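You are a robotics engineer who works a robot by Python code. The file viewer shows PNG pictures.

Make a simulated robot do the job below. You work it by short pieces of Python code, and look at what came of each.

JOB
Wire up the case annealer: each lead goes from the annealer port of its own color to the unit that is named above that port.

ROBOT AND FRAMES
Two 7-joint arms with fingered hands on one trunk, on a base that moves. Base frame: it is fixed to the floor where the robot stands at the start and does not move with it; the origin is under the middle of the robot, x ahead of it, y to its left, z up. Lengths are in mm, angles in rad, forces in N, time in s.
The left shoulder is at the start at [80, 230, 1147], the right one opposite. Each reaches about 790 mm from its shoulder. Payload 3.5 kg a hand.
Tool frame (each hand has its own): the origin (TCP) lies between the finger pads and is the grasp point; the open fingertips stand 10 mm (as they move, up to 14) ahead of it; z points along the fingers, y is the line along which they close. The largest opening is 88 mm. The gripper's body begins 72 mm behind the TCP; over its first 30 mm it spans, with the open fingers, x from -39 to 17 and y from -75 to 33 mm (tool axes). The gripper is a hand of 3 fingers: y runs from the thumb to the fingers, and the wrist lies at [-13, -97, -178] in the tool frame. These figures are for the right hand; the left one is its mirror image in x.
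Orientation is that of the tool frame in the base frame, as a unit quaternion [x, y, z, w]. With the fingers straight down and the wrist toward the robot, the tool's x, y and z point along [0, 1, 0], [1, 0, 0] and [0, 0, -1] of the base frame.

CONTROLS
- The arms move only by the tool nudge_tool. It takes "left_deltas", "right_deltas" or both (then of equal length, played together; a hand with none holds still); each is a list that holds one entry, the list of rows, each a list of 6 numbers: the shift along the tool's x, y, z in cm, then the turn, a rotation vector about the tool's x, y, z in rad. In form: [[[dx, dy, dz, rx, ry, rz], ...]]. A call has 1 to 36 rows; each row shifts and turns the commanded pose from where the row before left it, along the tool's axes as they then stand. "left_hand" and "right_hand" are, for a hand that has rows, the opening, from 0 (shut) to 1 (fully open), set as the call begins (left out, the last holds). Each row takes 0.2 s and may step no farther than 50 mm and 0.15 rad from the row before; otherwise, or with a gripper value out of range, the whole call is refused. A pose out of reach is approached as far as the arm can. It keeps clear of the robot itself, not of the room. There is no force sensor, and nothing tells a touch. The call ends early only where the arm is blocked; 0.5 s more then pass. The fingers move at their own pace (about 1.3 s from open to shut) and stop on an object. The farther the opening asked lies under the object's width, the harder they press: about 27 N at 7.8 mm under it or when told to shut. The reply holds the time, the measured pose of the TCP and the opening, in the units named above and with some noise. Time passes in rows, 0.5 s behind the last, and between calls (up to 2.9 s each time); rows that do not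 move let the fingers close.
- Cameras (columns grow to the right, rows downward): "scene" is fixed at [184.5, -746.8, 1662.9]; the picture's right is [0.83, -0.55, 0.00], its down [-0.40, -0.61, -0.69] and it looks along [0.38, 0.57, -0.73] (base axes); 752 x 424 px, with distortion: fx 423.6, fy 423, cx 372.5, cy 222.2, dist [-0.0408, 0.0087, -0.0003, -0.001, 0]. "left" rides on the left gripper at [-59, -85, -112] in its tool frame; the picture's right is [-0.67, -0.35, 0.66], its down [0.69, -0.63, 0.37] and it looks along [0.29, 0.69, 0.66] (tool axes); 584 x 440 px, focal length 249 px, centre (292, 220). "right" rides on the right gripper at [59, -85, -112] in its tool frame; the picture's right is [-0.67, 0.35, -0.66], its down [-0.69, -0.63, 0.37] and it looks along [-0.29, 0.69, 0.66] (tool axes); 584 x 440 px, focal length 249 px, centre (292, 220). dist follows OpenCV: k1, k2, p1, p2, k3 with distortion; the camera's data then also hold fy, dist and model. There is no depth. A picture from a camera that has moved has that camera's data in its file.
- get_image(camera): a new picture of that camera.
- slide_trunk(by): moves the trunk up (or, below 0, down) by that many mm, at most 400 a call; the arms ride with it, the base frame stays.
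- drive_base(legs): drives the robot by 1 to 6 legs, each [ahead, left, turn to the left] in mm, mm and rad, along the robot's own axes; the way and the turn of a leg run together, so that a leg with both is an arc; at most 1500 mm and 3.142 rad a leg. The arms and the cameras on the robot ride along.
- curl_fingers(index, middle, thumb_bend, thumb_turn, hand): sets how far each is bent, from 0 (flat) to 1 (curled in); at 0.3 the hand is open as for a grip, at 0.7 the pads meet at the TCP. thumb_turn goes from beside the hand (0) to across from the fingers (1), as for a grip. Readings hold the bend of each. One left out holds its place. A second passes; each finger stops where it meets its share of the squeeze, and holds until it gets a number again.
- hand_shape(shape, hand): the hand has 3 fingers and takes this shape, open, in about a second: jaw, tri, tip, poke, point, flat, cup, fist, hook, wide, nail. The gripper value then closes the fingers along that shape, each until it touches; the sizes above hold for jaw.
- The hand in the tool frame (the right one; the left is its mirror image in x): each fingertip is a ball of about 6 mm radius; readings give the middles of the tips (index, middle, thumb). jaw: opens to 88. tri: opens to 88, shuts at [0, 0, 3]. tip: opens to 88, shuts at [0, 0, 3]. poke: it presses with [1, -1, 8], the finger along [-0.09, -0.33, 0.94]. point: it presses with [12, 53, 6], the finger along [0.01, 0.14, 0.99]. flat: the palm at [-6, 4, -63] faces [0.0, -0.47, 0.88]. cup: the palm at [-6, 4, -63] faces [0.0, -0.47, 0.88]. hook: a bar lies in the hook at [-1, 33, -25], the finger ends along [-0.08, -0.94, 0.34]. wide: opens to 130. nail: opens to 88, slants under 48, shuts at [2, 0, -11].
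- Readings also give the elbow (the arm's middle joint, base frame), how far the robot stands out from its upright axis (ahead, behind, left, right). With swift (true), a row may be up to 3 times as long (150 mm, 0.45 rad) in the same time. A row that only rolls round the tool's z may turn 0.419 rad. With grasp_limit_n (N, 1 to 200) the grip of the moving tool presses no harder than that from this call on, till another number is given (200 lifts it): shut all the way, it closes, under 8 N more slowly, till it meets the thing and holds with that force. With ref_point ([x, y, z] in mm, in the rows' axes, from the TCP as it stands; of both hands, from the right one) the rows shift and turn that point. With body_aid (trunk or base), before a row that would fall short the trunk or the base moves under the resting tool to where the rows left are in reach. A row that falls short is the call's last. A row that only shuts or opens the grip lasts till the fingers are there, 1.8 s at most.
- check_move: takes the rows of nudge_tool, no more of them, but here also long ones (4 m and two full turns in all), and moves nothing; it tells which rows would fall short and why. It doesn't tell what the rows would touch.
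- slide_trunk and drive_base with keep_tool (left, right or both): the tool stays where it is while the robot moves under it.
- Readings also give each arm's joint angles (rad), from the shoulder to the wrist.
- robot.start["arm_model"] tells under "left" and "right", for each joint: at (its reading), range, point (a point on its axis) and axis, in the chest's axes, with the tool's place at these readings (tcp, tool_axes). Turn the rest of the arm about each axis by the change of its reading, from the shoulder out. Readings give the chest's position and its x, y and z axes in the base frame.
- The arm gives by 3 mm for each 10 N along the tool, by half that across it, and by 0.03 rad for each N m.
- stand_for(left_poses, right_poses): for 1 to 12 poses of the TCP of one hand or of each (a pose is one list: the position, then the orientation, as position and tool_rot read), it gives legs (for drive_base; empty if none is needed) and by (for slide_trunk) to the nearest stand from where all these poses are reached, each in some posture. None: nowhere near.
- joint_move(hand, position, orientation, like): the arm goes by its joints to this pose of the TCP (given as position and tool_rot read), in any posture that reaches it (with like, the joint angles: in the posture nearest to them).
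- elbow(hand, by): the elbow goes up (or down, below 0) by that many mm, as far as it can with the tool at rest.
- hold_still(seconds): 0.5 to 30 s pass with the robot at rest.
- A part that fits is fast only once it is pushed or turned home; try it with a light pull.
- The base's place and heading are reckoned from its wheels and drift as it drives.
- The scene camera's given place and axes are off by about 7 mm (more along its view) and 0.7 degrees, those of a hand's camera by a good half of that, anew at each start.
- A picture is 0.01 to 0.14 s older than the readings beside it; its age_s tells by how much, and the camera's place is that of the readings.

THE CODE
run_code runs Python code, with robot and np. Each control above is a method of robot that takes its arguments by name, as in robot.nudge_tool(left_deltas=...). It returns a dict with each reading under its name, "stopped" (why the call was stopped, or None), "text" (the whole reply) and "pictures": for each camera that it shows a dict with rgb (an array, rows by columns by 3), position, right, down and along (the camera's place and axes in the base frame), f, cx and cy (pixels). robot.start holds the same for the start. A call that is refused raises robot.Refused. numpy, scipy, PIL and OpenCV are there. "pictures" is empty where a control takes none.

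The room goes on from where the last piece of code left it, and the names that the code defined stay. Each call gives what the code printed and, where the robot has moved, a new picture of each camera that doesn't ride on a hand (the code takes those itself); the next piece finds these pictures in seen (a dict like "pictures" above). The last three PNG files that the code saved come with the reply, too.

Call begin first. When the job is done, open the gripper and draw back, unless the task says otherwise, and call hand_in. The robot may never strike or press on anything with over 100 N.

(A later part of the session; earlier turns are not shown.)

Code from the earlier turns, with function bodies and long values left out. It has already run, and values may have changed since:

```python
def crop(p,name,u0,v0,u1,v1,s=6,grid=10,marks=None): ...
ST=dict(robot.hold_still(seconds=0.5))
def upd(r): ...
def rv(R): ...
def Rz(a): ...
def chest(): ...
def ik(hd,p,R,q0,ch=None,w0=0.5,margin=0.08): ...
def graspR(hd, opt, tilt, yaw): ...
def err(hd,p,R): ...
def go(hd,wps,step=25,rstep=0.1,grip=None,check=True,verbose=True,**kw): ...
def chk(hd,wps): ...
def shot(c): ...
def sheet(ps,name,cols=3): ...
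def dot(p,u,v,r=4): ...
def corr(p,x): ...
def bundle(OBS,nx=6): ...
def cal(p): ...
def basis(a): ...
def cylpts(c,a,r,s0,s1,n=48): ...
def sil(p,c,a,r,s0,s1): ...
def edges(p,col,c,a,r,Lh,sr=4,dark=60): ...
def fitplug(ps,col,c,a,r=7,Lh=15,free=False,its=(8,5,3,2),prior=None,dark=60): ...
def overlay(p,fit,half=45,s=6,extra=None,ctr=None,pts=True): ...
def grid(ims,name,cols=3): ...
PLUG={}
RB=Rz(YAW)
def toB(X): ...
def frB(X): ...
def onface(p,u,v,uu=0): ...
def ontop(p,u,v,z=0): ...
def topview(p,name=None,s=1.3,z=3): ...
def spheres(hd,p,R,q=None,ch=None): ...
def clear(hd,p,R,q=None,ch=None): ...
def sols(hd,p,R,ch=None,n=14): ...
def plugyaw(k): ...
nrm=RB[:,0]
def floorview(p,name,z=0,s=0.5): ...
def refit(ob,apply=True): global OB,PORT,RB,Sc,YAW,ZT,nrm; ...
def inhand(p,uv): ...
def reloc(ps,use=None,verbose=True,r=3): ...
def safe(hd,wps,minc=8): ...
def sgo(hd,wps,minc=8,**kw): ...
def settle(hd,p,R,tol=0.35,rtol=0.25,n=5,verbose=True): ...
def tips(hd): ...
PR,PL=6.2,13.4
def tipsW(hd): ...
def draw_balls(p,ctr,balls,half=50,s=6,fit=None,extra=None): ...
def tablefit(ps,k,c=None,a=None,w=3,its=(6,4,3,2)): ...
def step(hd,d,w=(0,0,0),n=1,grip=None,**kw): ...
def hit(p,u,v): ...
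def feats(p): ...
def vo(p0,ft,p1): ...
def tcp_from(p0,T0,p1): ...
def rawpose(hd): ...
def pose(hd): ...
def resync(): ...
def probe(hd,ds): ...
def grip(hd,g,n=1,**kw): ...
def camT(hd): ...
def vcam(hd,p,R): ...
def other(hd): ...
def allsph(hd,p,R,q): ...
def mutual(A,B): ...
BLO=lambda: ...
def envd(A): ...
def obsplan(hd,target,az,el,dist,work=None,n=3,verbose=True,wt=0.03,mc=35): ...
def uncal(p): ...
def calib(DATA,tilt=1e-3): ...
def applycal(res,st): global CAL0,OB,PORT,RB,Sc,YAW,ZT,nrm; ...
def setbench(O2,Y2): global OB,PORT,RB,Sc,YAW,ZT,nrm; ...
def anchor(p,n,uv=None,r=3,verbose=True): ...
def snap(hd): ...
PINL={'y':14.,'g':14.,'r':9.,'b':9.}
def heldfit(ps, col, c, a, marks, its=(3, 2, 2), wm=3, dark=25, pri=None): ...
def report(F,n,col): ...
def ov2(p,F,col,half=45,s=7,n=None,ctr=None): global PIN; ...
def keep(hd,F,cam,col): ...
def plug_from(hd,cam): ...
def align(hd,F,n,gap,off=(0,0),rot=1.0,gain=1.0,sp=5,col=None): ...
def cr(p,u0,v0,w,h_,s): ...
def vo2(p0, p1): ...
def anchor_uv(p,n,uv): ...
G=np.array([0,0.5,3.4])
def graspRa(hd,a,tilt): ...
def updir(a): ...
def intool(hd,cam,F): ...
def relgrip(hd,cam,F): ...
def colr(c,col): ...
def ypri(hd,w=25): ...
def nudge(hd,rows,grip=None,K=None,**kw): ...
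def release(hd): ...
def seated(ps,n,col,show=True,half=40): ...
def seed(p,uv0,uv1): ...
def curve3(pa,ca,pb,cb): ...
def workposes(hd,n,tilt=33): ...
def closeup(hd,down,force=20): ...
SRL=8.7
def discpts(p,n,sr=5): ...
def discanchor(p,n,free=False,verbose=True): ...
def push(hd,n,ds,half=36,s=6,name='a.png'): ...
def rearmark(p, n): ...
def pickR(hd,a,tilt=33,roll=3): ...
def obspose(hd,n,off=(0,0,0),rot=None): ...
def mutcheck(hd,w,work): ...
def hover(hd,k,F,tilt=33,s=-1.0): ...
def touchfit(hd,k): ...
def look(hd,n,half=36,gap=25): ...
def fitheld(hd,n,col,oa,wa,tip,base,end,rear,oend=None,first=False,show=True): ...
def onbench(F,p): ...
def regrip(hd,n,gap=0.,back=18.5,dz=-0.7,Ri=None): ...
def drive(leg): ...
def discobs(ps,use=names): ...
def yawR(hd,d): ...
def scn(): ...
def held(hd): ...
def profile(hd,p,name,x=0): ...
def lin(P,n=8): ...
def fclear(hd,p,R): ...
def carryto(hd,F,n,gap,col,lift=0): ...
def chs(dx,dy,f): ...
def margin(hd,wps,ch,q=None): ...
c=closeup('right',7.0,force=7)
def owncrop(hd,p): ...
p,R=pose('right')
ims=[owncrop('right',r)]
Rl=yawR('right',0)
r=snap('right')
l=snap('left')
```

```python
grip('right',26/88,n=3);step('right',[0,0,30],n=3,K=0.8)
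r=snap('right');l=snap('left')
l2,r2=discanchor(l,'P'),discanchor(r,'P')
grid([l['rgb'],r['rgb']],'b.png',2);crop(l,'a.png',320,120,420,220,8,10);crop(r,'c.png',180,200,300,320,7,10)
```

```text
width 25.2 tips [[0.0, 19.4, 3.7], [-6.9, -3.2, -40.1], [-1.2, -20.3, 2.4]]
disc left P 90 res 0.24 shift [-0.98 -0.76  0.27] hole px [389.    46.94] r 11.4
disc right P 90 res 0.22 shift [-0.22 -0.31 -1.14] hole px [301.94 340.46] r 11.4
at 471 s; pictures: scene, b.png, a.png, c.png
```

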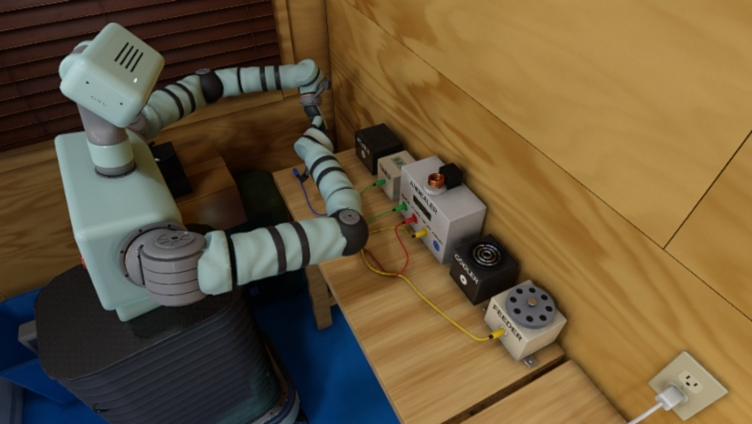

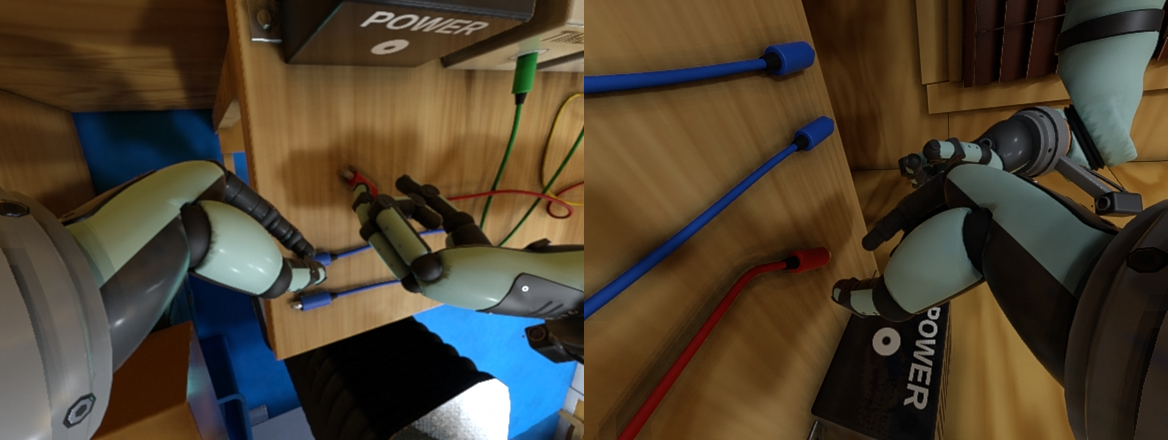

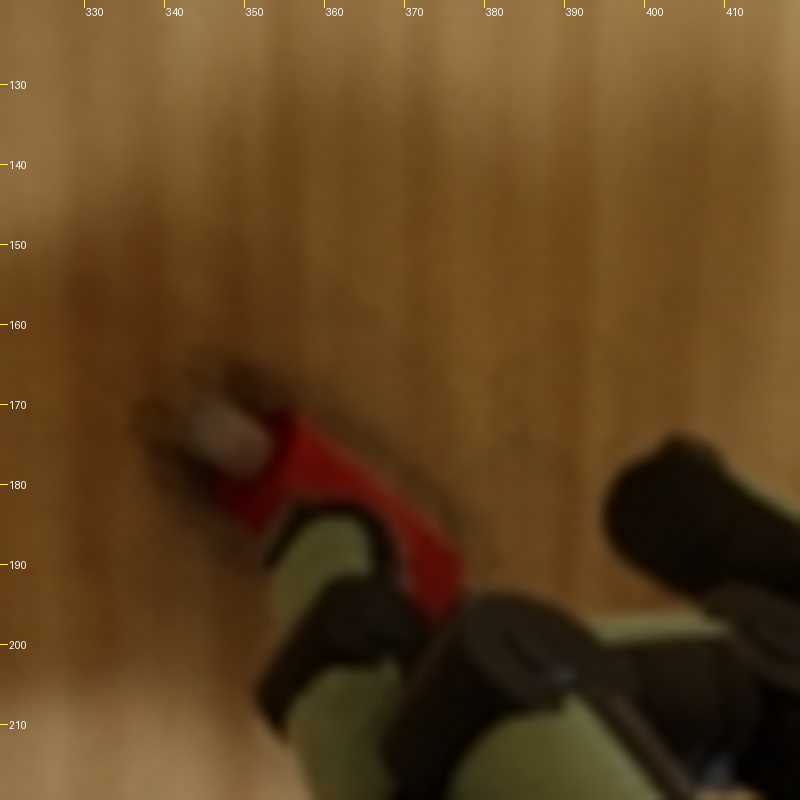

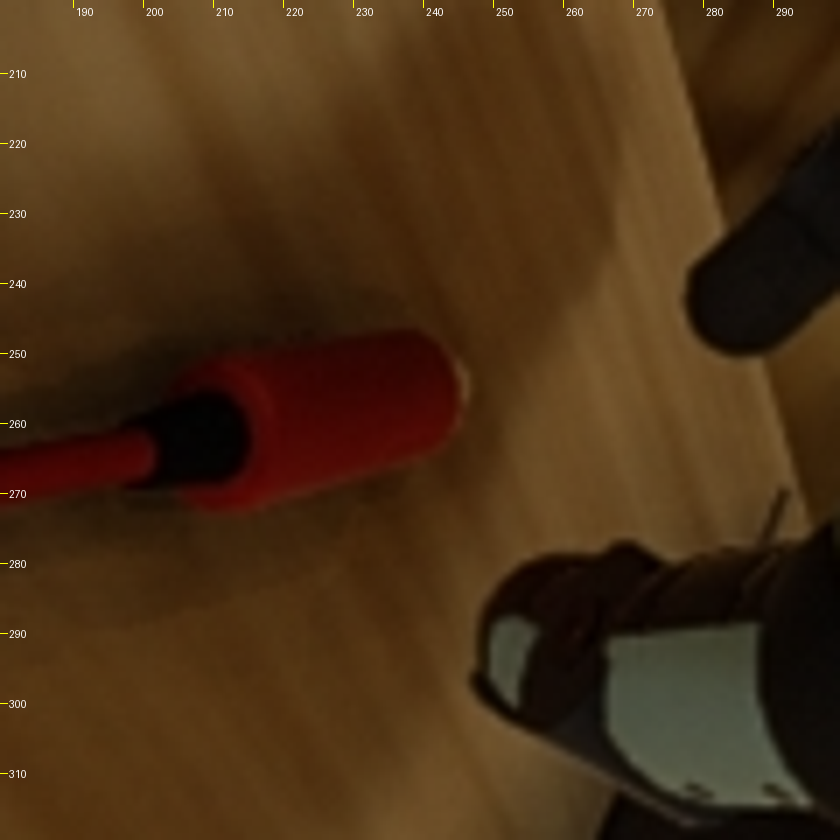

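```python
c0,a0=seed(r2,(210,262),(238,256))
F=tablefit([l2,r2],'r1',c0,a0);print(toB(F['c']),F['a']@RB,F['n'],F['res'],np.degrees(np.arctan2(*(F['a']@RB)[[1,0]])))
grid([ov2(x,F,'r',45,7,None,F['c']) for x in(l2,r2)],'a.png',2)
Rg=pickR('right',F['a']);tp=F['c']-Rg@G
print(chk('right',[(tp+[0,0,30],Rg),(tp,Rg)])['text'][:300],mutcheck('left',pose('left'),[(tp,Rg),(tp+[0,0,30],Rg)]),safe('right',[(tp+[0,0,30],Rg),(tp,Rg)]),margin('right',[(tp,Rg)],chest()))
```

```text
[-92.96 317.47   7.13] [0.63 0.78 0.  ] [46, 69] 0.30491500206940714 51.23754183435644
every row is in reach
right fingertips at the last pose, as now bent (base frame): [[604.0, 126.0, 869.0], [608.0, 96.0, 909.0], [631.0, 98.0, 868.0]] [np.float64(54.0), np.float64(52.0)] True ([(np.float64(0.0), 5, np.float64(0.64))], array([ 1.39,  0.39, -1.01,  1.12,  2.23, -1.23, -1.45]))
at 471 s; pictures: scene, a.png
```

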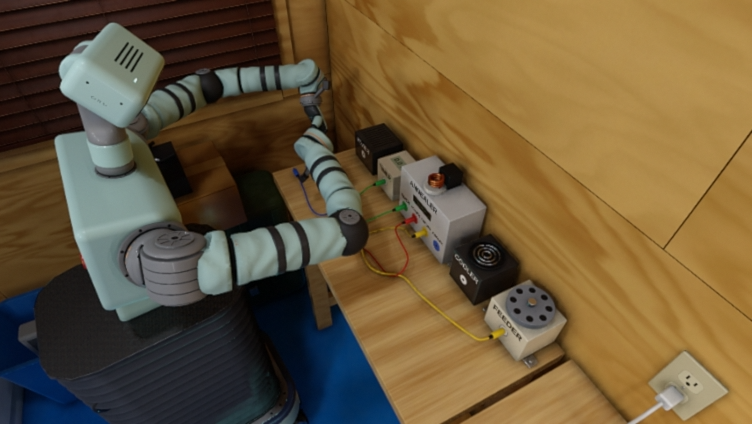

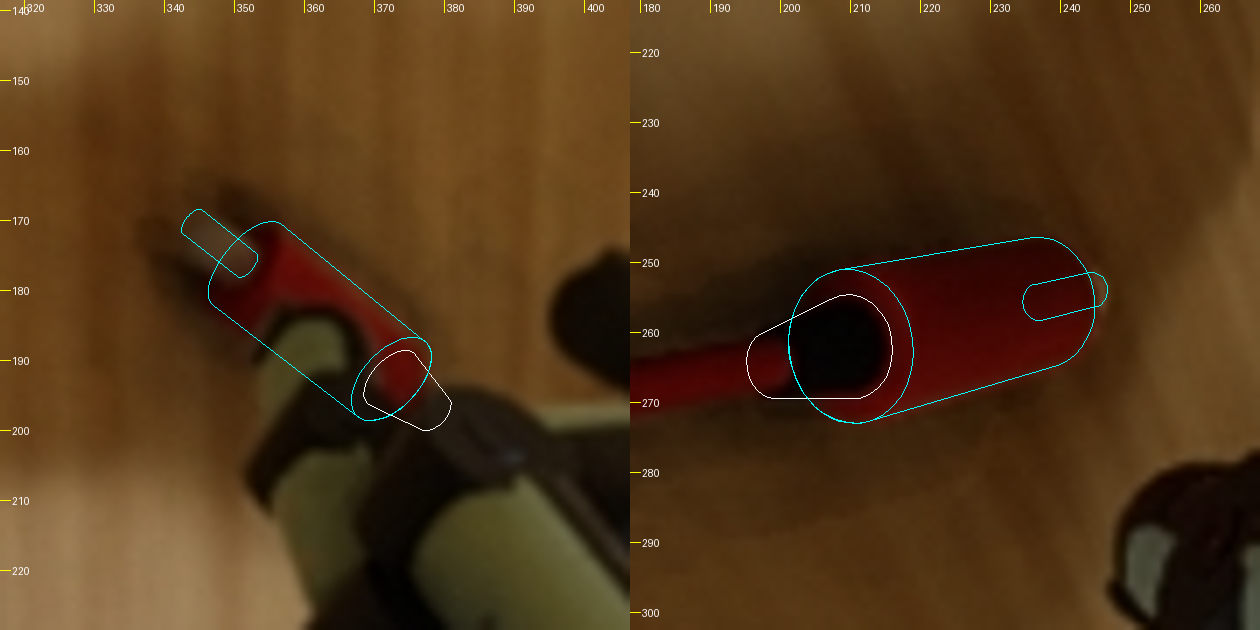

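```python
PLUG['r1'].update(F)
sgo('right',(tp+[0,0,32],Rg),step=12,rstep=.08,grip=24/88)
r=snap('right');F=onbench(tablefit([r],'r1'),r);print(toB(F['c']),F['a']@RB,F['n'],F['res'])
F2=hover('right','r1',F,s=-2.5);print(toB(tipsW('right')))
l=snap('left');l2=discanchor(l,'P');grid([draw_balls(l2,F2['c'],tipsW('right')[[0,2]],45,8,F2)],'b.png',1)
```

```text
right at [615.69 110.71 902.67] err [ 0.89  0.02 -0.04] [-0.09 -0.22  0.12] q [1.438, 0.428, -1.002, 1.182, 2.248, -1.246, -1.367]
   clear (np.float64(52.4), 'wrist', 'A') elbow [-225.  -61.  181.]
[-92.46 318.56   6.2 ] [0.63 0.77 0.  ] [56] 0.07664868920872436
right at [615.58 109.87 874.46] err [-0.18  0.16  0.24] [ 0.12 -0.    0.1 ] q [1.398, 0.408, -1.028, 1.155, 2.217, -1.201, -1.421]
[-93.19 320.12   6.2 ] [ 0.65  0.76 -0.  ] [39] 0.07
plug in tool [0.35 2.47 9.95] [-0.84 -0.01  0.54] | pinch rel plug: along -3.1 side -3.0 above 6.0 each [5.9 6.1]
[[ -0.6  17.8   3.6]
 [ -6.9  -3.2 -40.1]
 [  0.  -18.8   2.9]]
[[-106.78  327.93   11.99]
 [-100.75  299.05   50.98]
 [ -79.11  304.01   10.39]]
disc left P 90 res 0.25 shift [-0.94 -0.74  0.26] hole px [389.1  47. ] r 11.4
at 475 s; pictures: scene, a.png, b.png
```

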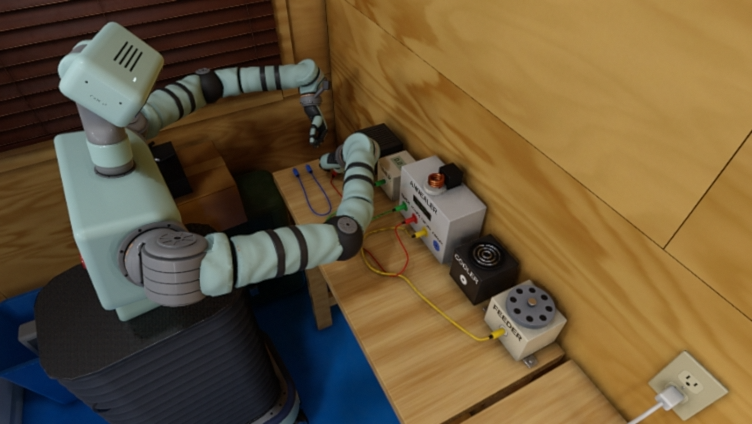

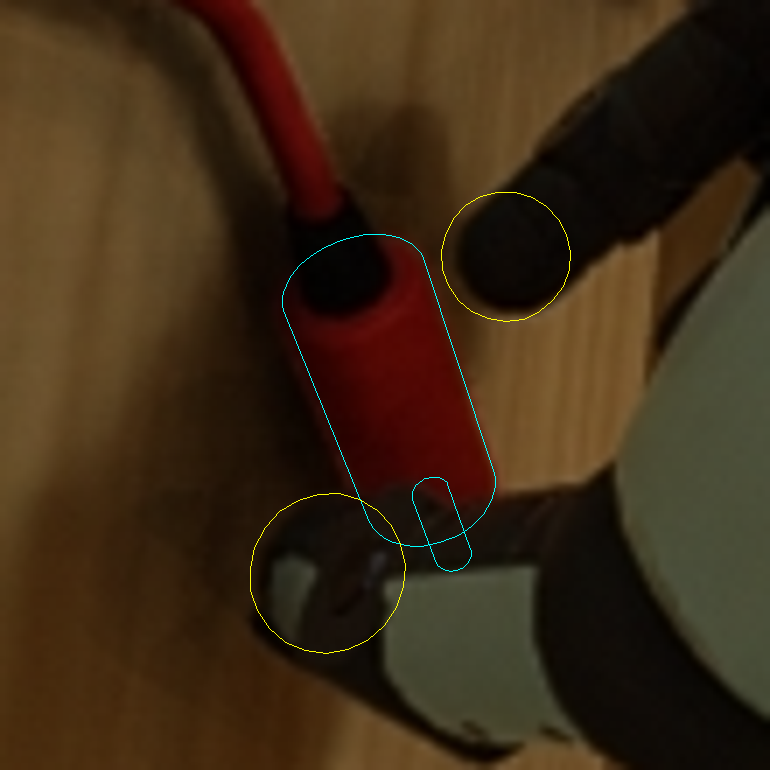

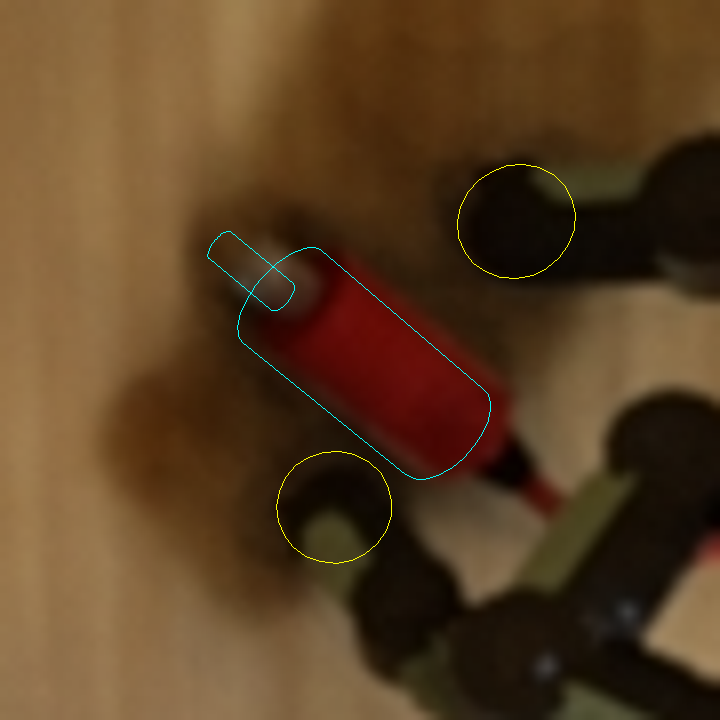

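```python
def lagz(hd,n=3):
    v=[]
    for i in range(n):
        upd(robot.hold_still(seconds=0.5));v.append((pose(hd)[0]-rawpose(hd)[0])@RB)
    return np.mean(v,0)
side=np.cross([0,0,1],F2['a'])
step('right',-1.5*F2['a']+1.0*side,n=1,K=0)
l0=lagz('right');step('right',[0,0,-7],n=3,K=0);l1=lagz('right');print(l0,l1)
up=max(0,(l0-l1)[2]-0.5);print('up',up)
c=closeup('right',-up,force=7)
l=snap('left');l2=discanchor(l,'P');c2=discanchor(c,'P')
crop(l2,'b.png',320,130,420,230,9,5);crop(c2,'c.png',235,220,325,330,9,5)
```

```text
[-1.27 -0.38 -0.34] [-0.17  0.59 -2.38]
up 1.5333333333334918
lag z -1.609694009383702
width 6.8 tips [[0.0, 7.6, 3.6], [-7.4, -2.6, -44.0], [-0.3, -13.1, 3.4]]
6.9 [  0.9   7.8   3.   -0.3 -13.1   3.4]
7.2 [  0.9   7.8   3.    0.1 -14.4   2.6]
disc left P 90 res 0.23 shift [-0.99 -0.79  0.29] hole px [389.01  46.99] r 11.4
disc: too few 0
at 484 s; pictures: scene, a.png, b.png, c.png
```

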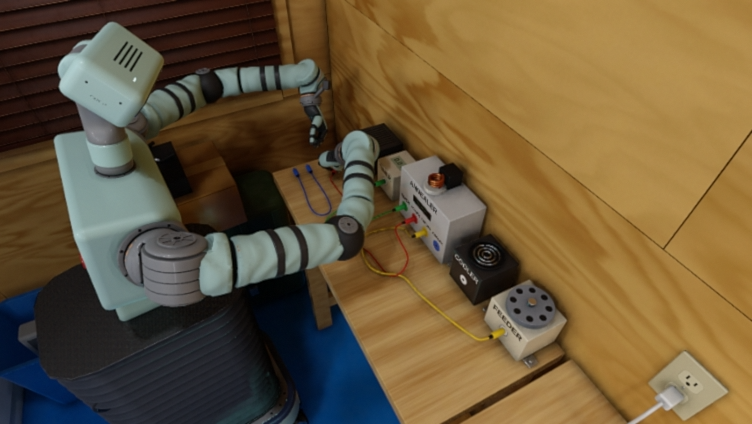

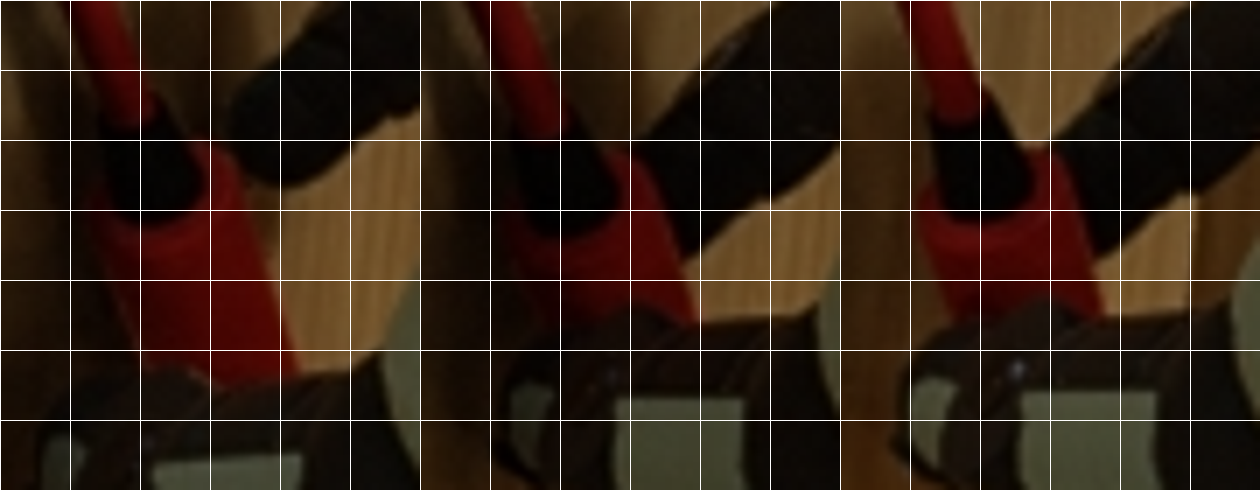

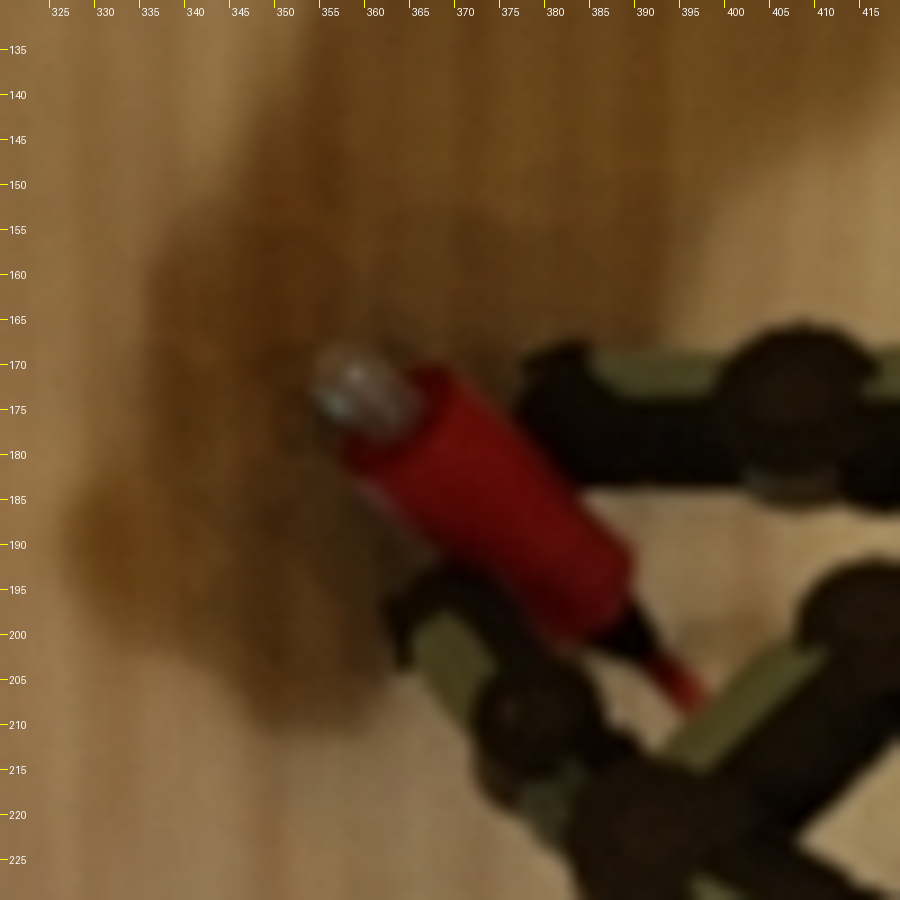

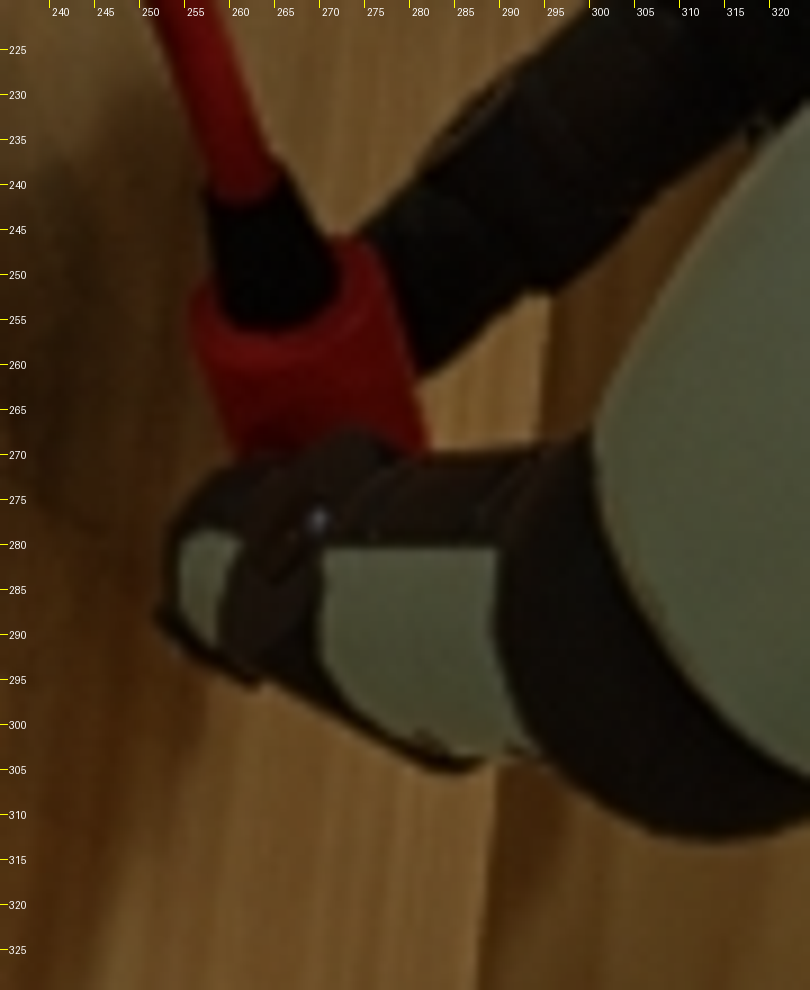

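```python
p,R=pose('right')
m=[(0,PL+PINL['r'],356.5,170),(0,PL,363.5,176),(0,-PL-SRL,392,203),(1,-PL,266.5,253),(1,-PL-SRL,261.8,240)]
F=heldfit([l2,c],'r',p+R@G,F2['a'],m);keep('right',F,c,'r');relgrip('right',c,F)
F=plug_from('right',c);w=carryto('right',F,'P',12,'r');print(toB(w[0]),np.degrees(rv(w[1]@pickR('right',nrm).T))@RB)
sgo('right',[(p+RB@[10,0,8],Rz(-25)@R),w],step=8,rstep=.07)
oa,wa=look('right','P',gap=12)
```

```text
marks only [-92.78 314.24  20.09] [ 0.65  0.76 -0.03] | fit [-92.52 314.85  19.72] [ 0.66  0.75 -0.01] [54, 34] 0.28 mark res [-0.7 -1.   0.1 -0.  -2.1 -3.1 -0.8 -1.4 -0.  -0. ]
plug in tool [-1.08 -2.1   4.99] [-0.84 -0.03  0.54]
plug in tool [-1.08 -2.1   4.99] [-0.84 -0.03  0.54] | pinch rel plug: along -2.5 side -1.3 above 1.0 each [0.6 1.4]
check [ 0. -0. -0.]
[-37.92 322.32  42.57] [-0.09 -0.26  2.04]
right at [672.45 111.37 903.7 ] err [ 0.23 -0.35 -0.45] [-0.06  0.16 -0.02] q [1.564, 0.468, -1.269, 1.372, 1.25, -0.812, -0.058]
   clear (np.float64(38.8), 'mid', 'P') elbow [-222.  -59.  213.]
7.7 [  0.9   7.8   3.   -0.5 -13.1   3.2]
disc left P 90 res 0.24 shift [-0.91 -0.74  0.28] hole px [389.25  46.99] r 11.4
disc right P 61 res 0.18 shift [-0.56  0.91  0.04] hole px [283.36 306.11] r 11.4
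tip rel hole [-12.4    1.63  -0.79] yaw 0.2 pitch 0.4
predicted in observer: tip [385.81  69.03] base [385.4   85.04] end [383.98 140.5 ] | own: end [261.78 240.  ] rear [265.68 251.59]
at 487 s; pictures: scene, a.png, b.png
```

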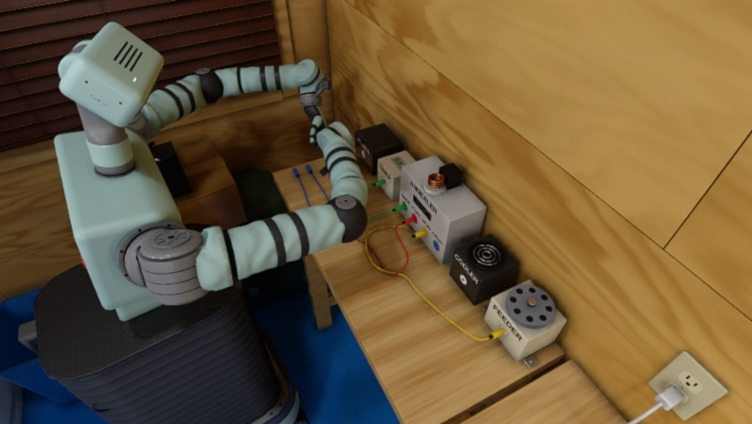

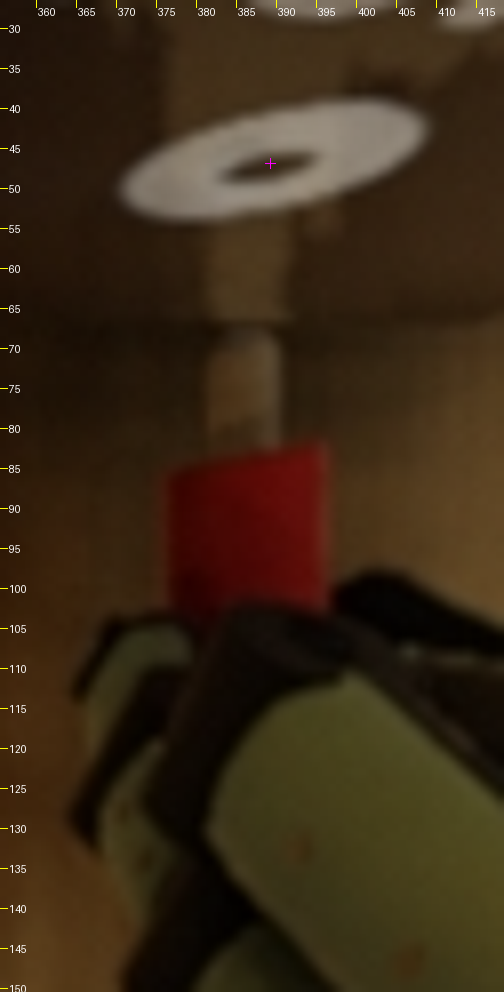

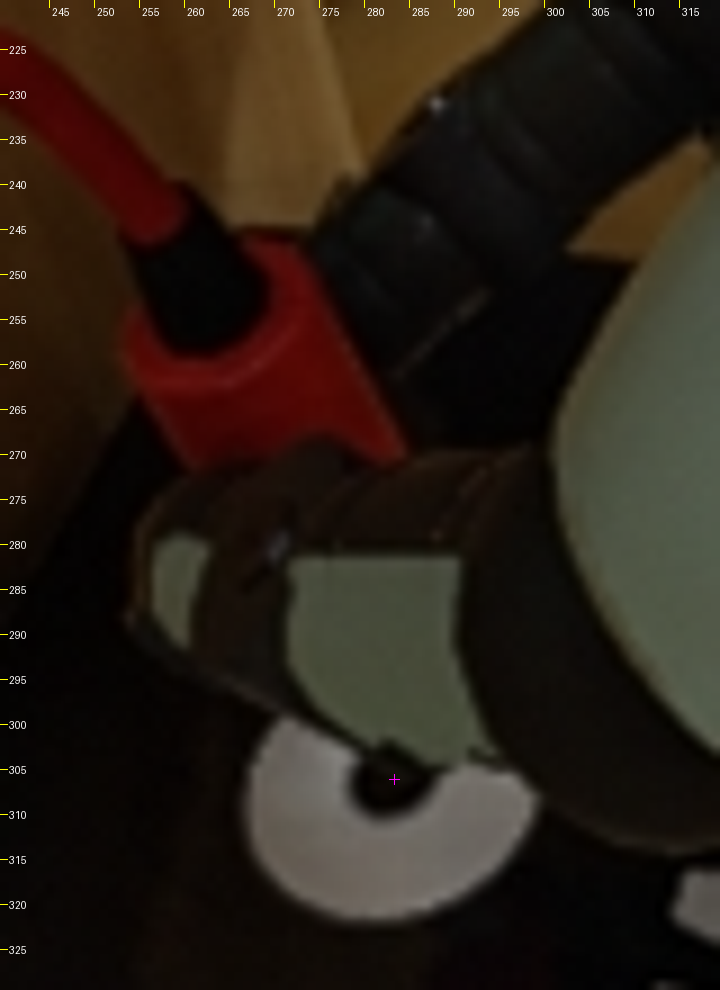

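```python
Fn=fitheld('right','P','r',oa,wa,(386,67.3),(386,83.8),(256.7,243.3),(263.2,253.8))
align('right',Fn,'P',3.5,rot=.9)
oa,wa=look('right','P',gap=3)
```

```text
marks only [-34.93 321.61  39.56] [0.99 0.11 0.13] | fit [-34.86 321.14  39.3 ] [0.99 0.09 0.12] [55, 20] 0.24 mark res [ 0.8 -0.   0.3  0.1  0.1  0.1 -0.3  0.2]
tip rel hole [-12.21   3.16   2.  ] yaw 5.1 pitch 6.8
plug in tool [-1.59 -2.51  5.  ] [-0.89  0.06  0.45]
plug in tool [-1.59 -2.51  5.  ] [-0.89  0.06  0.45] | pinch rel plug: along -2.5 side -0.0 above 0.9 each [0.7 1.1]
move [ 9.01 -1.1   0.76] turn [ 0.    6.11 -4.57]
7.5 [  0.9   7.8   3.   -1.2 -13.7   2. ]
disc left P 61 res 0.11 shift [-1.03 -0.68  0.19] hole px [389.45  46.89] r 11.4
disc right P 47 res 0.25 shift [-0.53  0.32 -0.61] hole px [287.91 293.33] r 11.4
tip rel hole [-4.01 -1.13 -0.93] yaw 0.2 pitch 0.6
predicted in observer: tip [389.71  54.6 ] base [389.2  71. ] end [387.44 127.75] | own: end [256.83 243.37] rear [262.92 254.02]
at 492 s; pictures: scene, c.png, a.png, b.png
```

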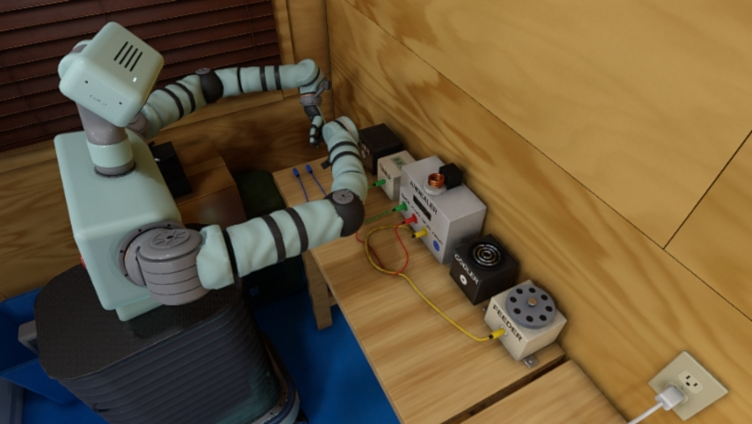

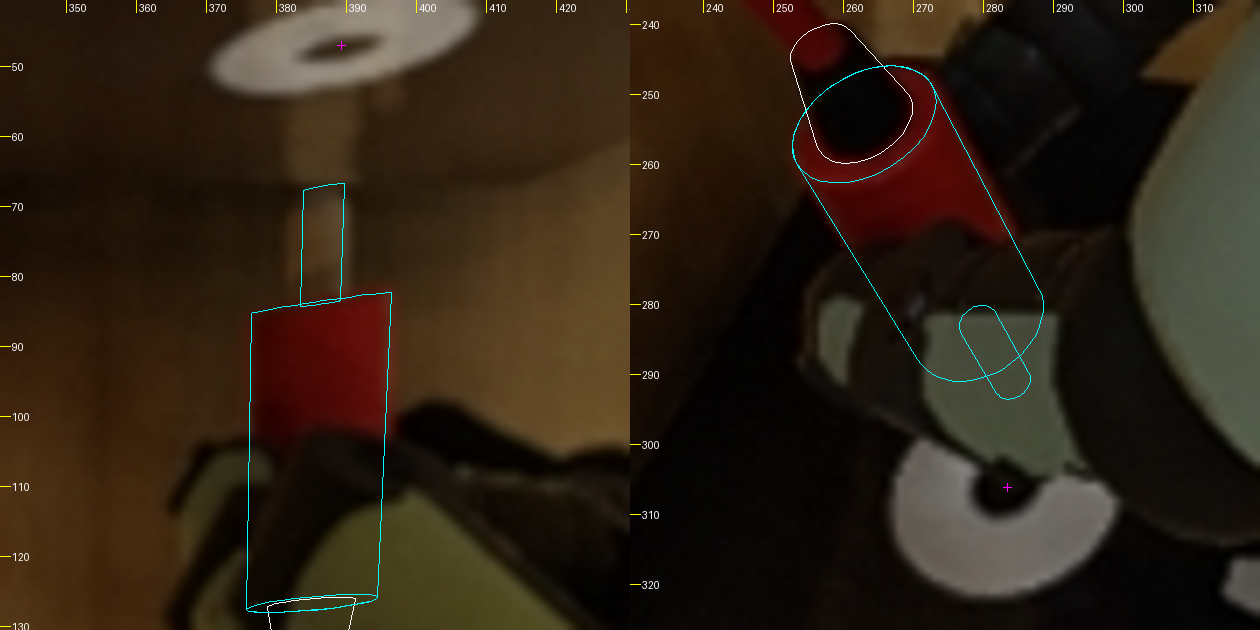

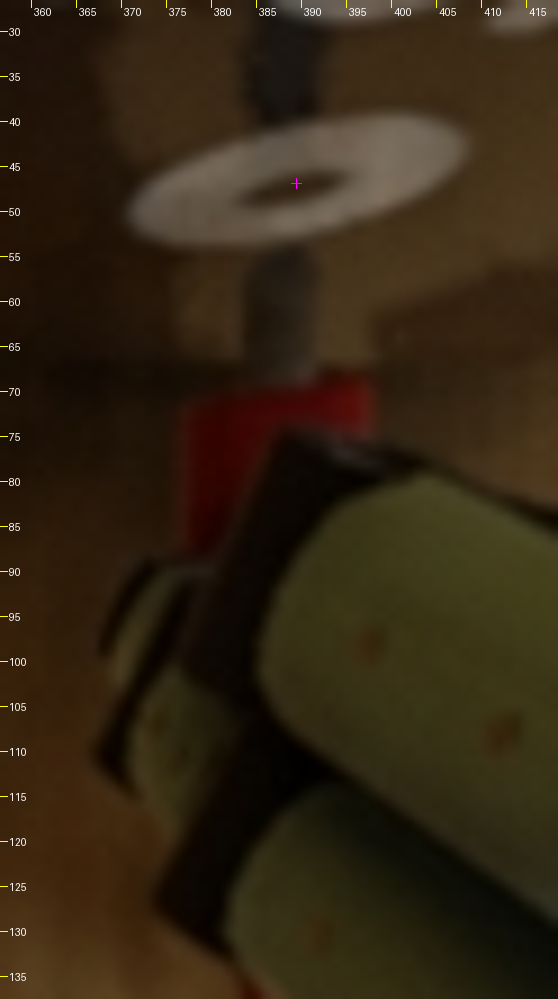

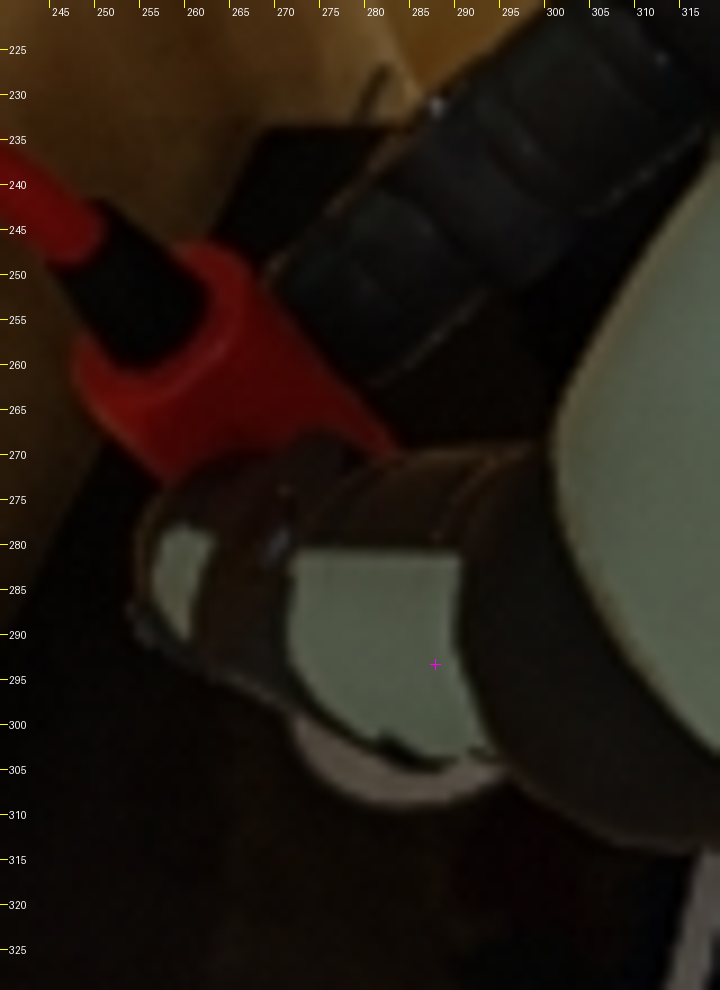

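```python
Fn=fitheld('right','P','r',oa,wa,(388,53.5),(387.3,70),(247.7,245.5),(256.5,256.3))
oa,wa=look('right','P',gap=3)
```

```text
marks only [-25.91 318.83  35.73] [0.99 0.04 0.13] | fit [-26.13 319.12  36.73] [0.98 0.1  0.17] [41, 18] 0.27 mark res [ 0.1 -0.5 -0.1  0.1  0.   1.7  0.1  0. ]
tip rel hole [-3.66  1.37  0.58] yaw 5.7 pitch 9.7
plug in tool [-1.29 -2.26  7.25] [-0.94  0.16  0.3 ]
plug in tool [-1.29 -2.26  7.25] [-0.94  0.16  0.3 ] | pinch rel plug: along -2.6 side -0.3 above 4.2 each [3.4 5. ]
7.5 [  0.9   7.8   3.   -1.2 -13.7   2. ]
disc left P 62 res 0.17 shift [-1.   -0.64  0.16] hole px [389.31  46.84] r 11.4
disc right P 48 res 0.27 shift [-0.57  0.39 -0.59] hole px [287.77 293.3 ] r 11.4
tip rel hole [-3.66  1.36  0.67] yaw 5.7 pitch 9.7
predicted in observer: tip [388.11  52.88] base [387.21  69.96] end [384.21 126.54] | own: end [247.73 247.19] rear [256.58 256.33]
at 492 s; pictures: c.png, a.png, b.png
```

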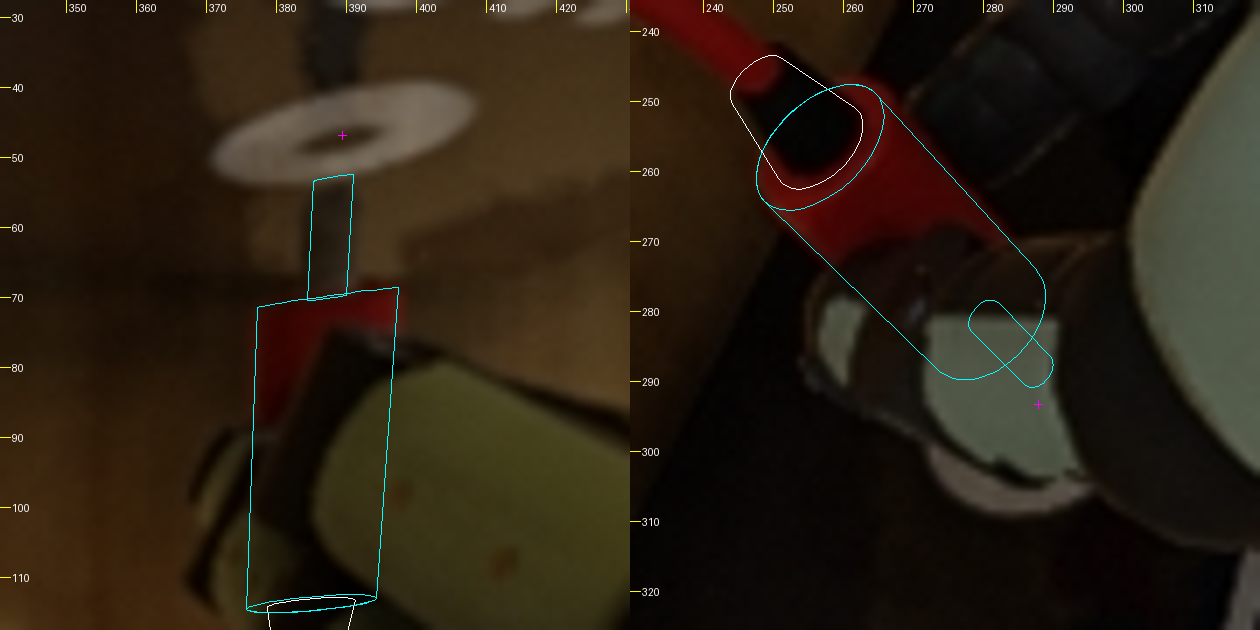

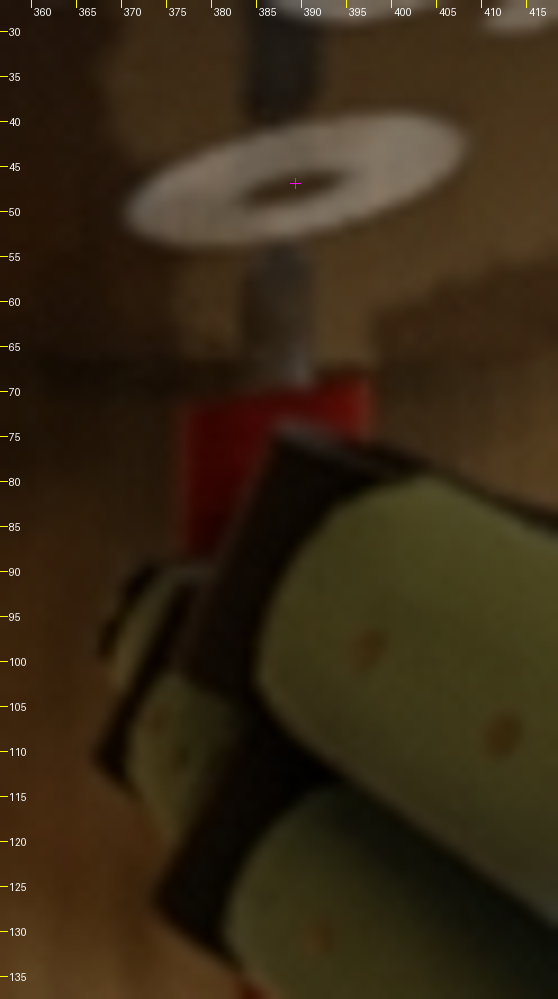

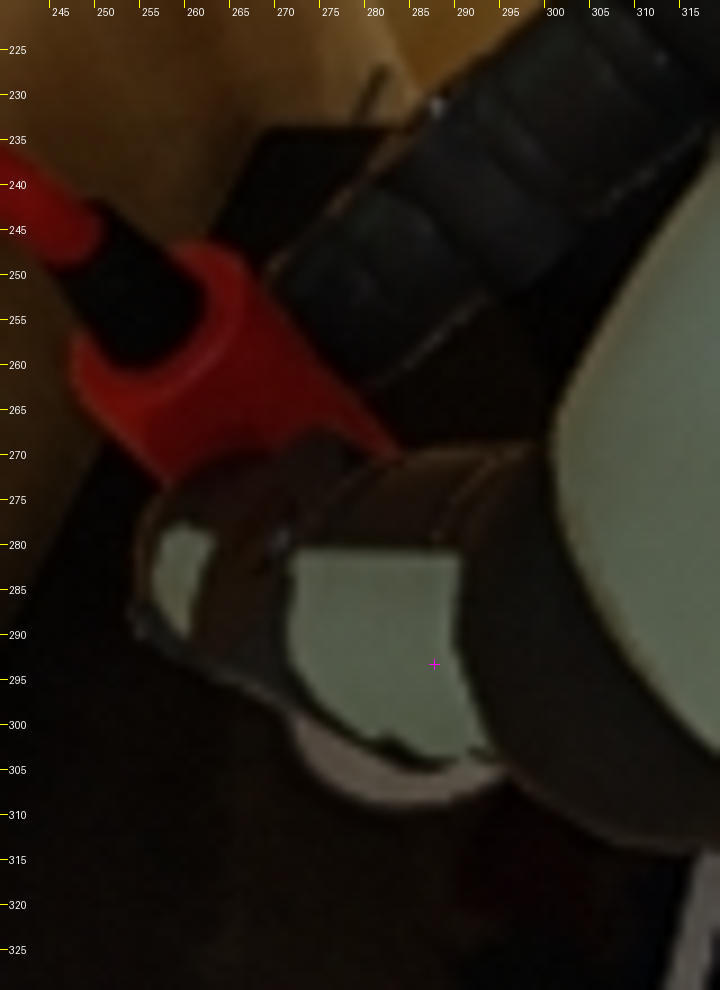

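```python
p,R=pose('right')
go('right',[(frB([-45,320,30]),R),(frB([-65,322,14]),R)],step=10)
print(ST['right_grip_width'],held('right'),toB(tipsW('right')));r=snap('right');l=snap('left')
grid([l['rgb'],r['rgb']],'b.png',2);grid([owncrop('right',r)],'a.png',1)
```

```text
right at [646.09 113.68 875.31] err [-0.35  0.12 -0.64] [0.01 0.03 0.05] q [1.543, 0.454, -1.307, 1.415, 1.21, -0.86, 0.15]
7.4 True [[-64.39 329.6   11.36]
 [-80.   316.55  57.92]
 [-64.08 310.46  12.72]]
at 493 s; pictures: scene, b.png, a.png
```

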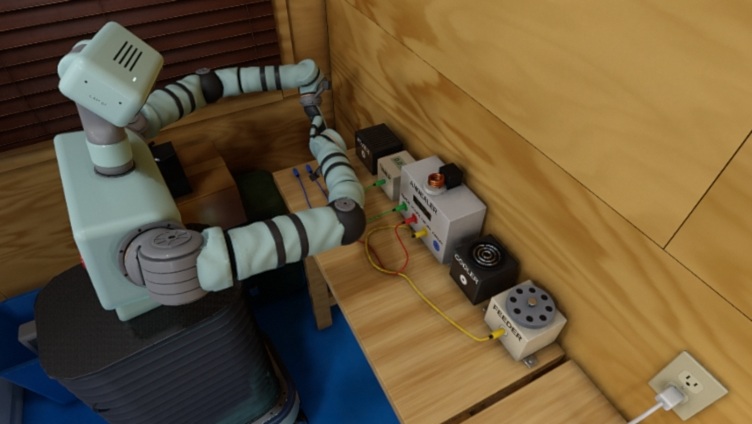

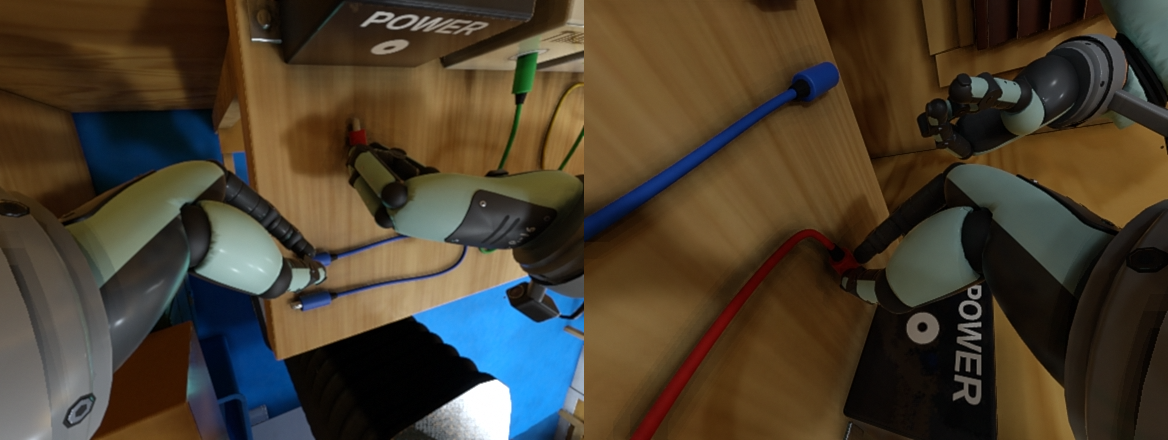

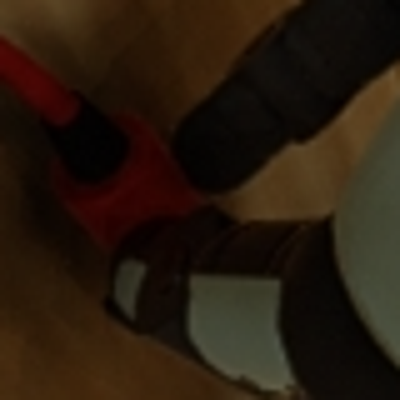

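```python
step('right',[0,0,-3],n=1,K=0);grip('right',26/88,n=3);step('right',RB@[-5,0,40],n=3,K=0.8)
w=(frB([-150,170,170]),pickR('right',Rz(35)@nrm,20))
sgo('right',[(frB([-100,280,120]),yawR('right',10)),w],step=25)
r=snap('right');l=snap('left')
grid([l['rgb'],r['rgb']],'b.png',2);topview(r,'a.png');topview(l,'c.png')
```

```text
width 24.9 tips [[0.2, 19.8, 3.0], [-7.4, -3.7, -39.3], [0.2, -20.3, 3.0]]
right at [ 544.31  -27.37 1031.05] err [-0.43 -0.1  -0.37] [ 0.08 -0.03 -0.19] q [1.587, 0.998, -1.025, 1.777, 2.436, -1.299, -0.744]
   clear (np.float64(136.7), 'wrist', 'coil') elbow [-250. -203.  283.]
at 499 s; pictures: scene, b.png, a.png, c.png
```

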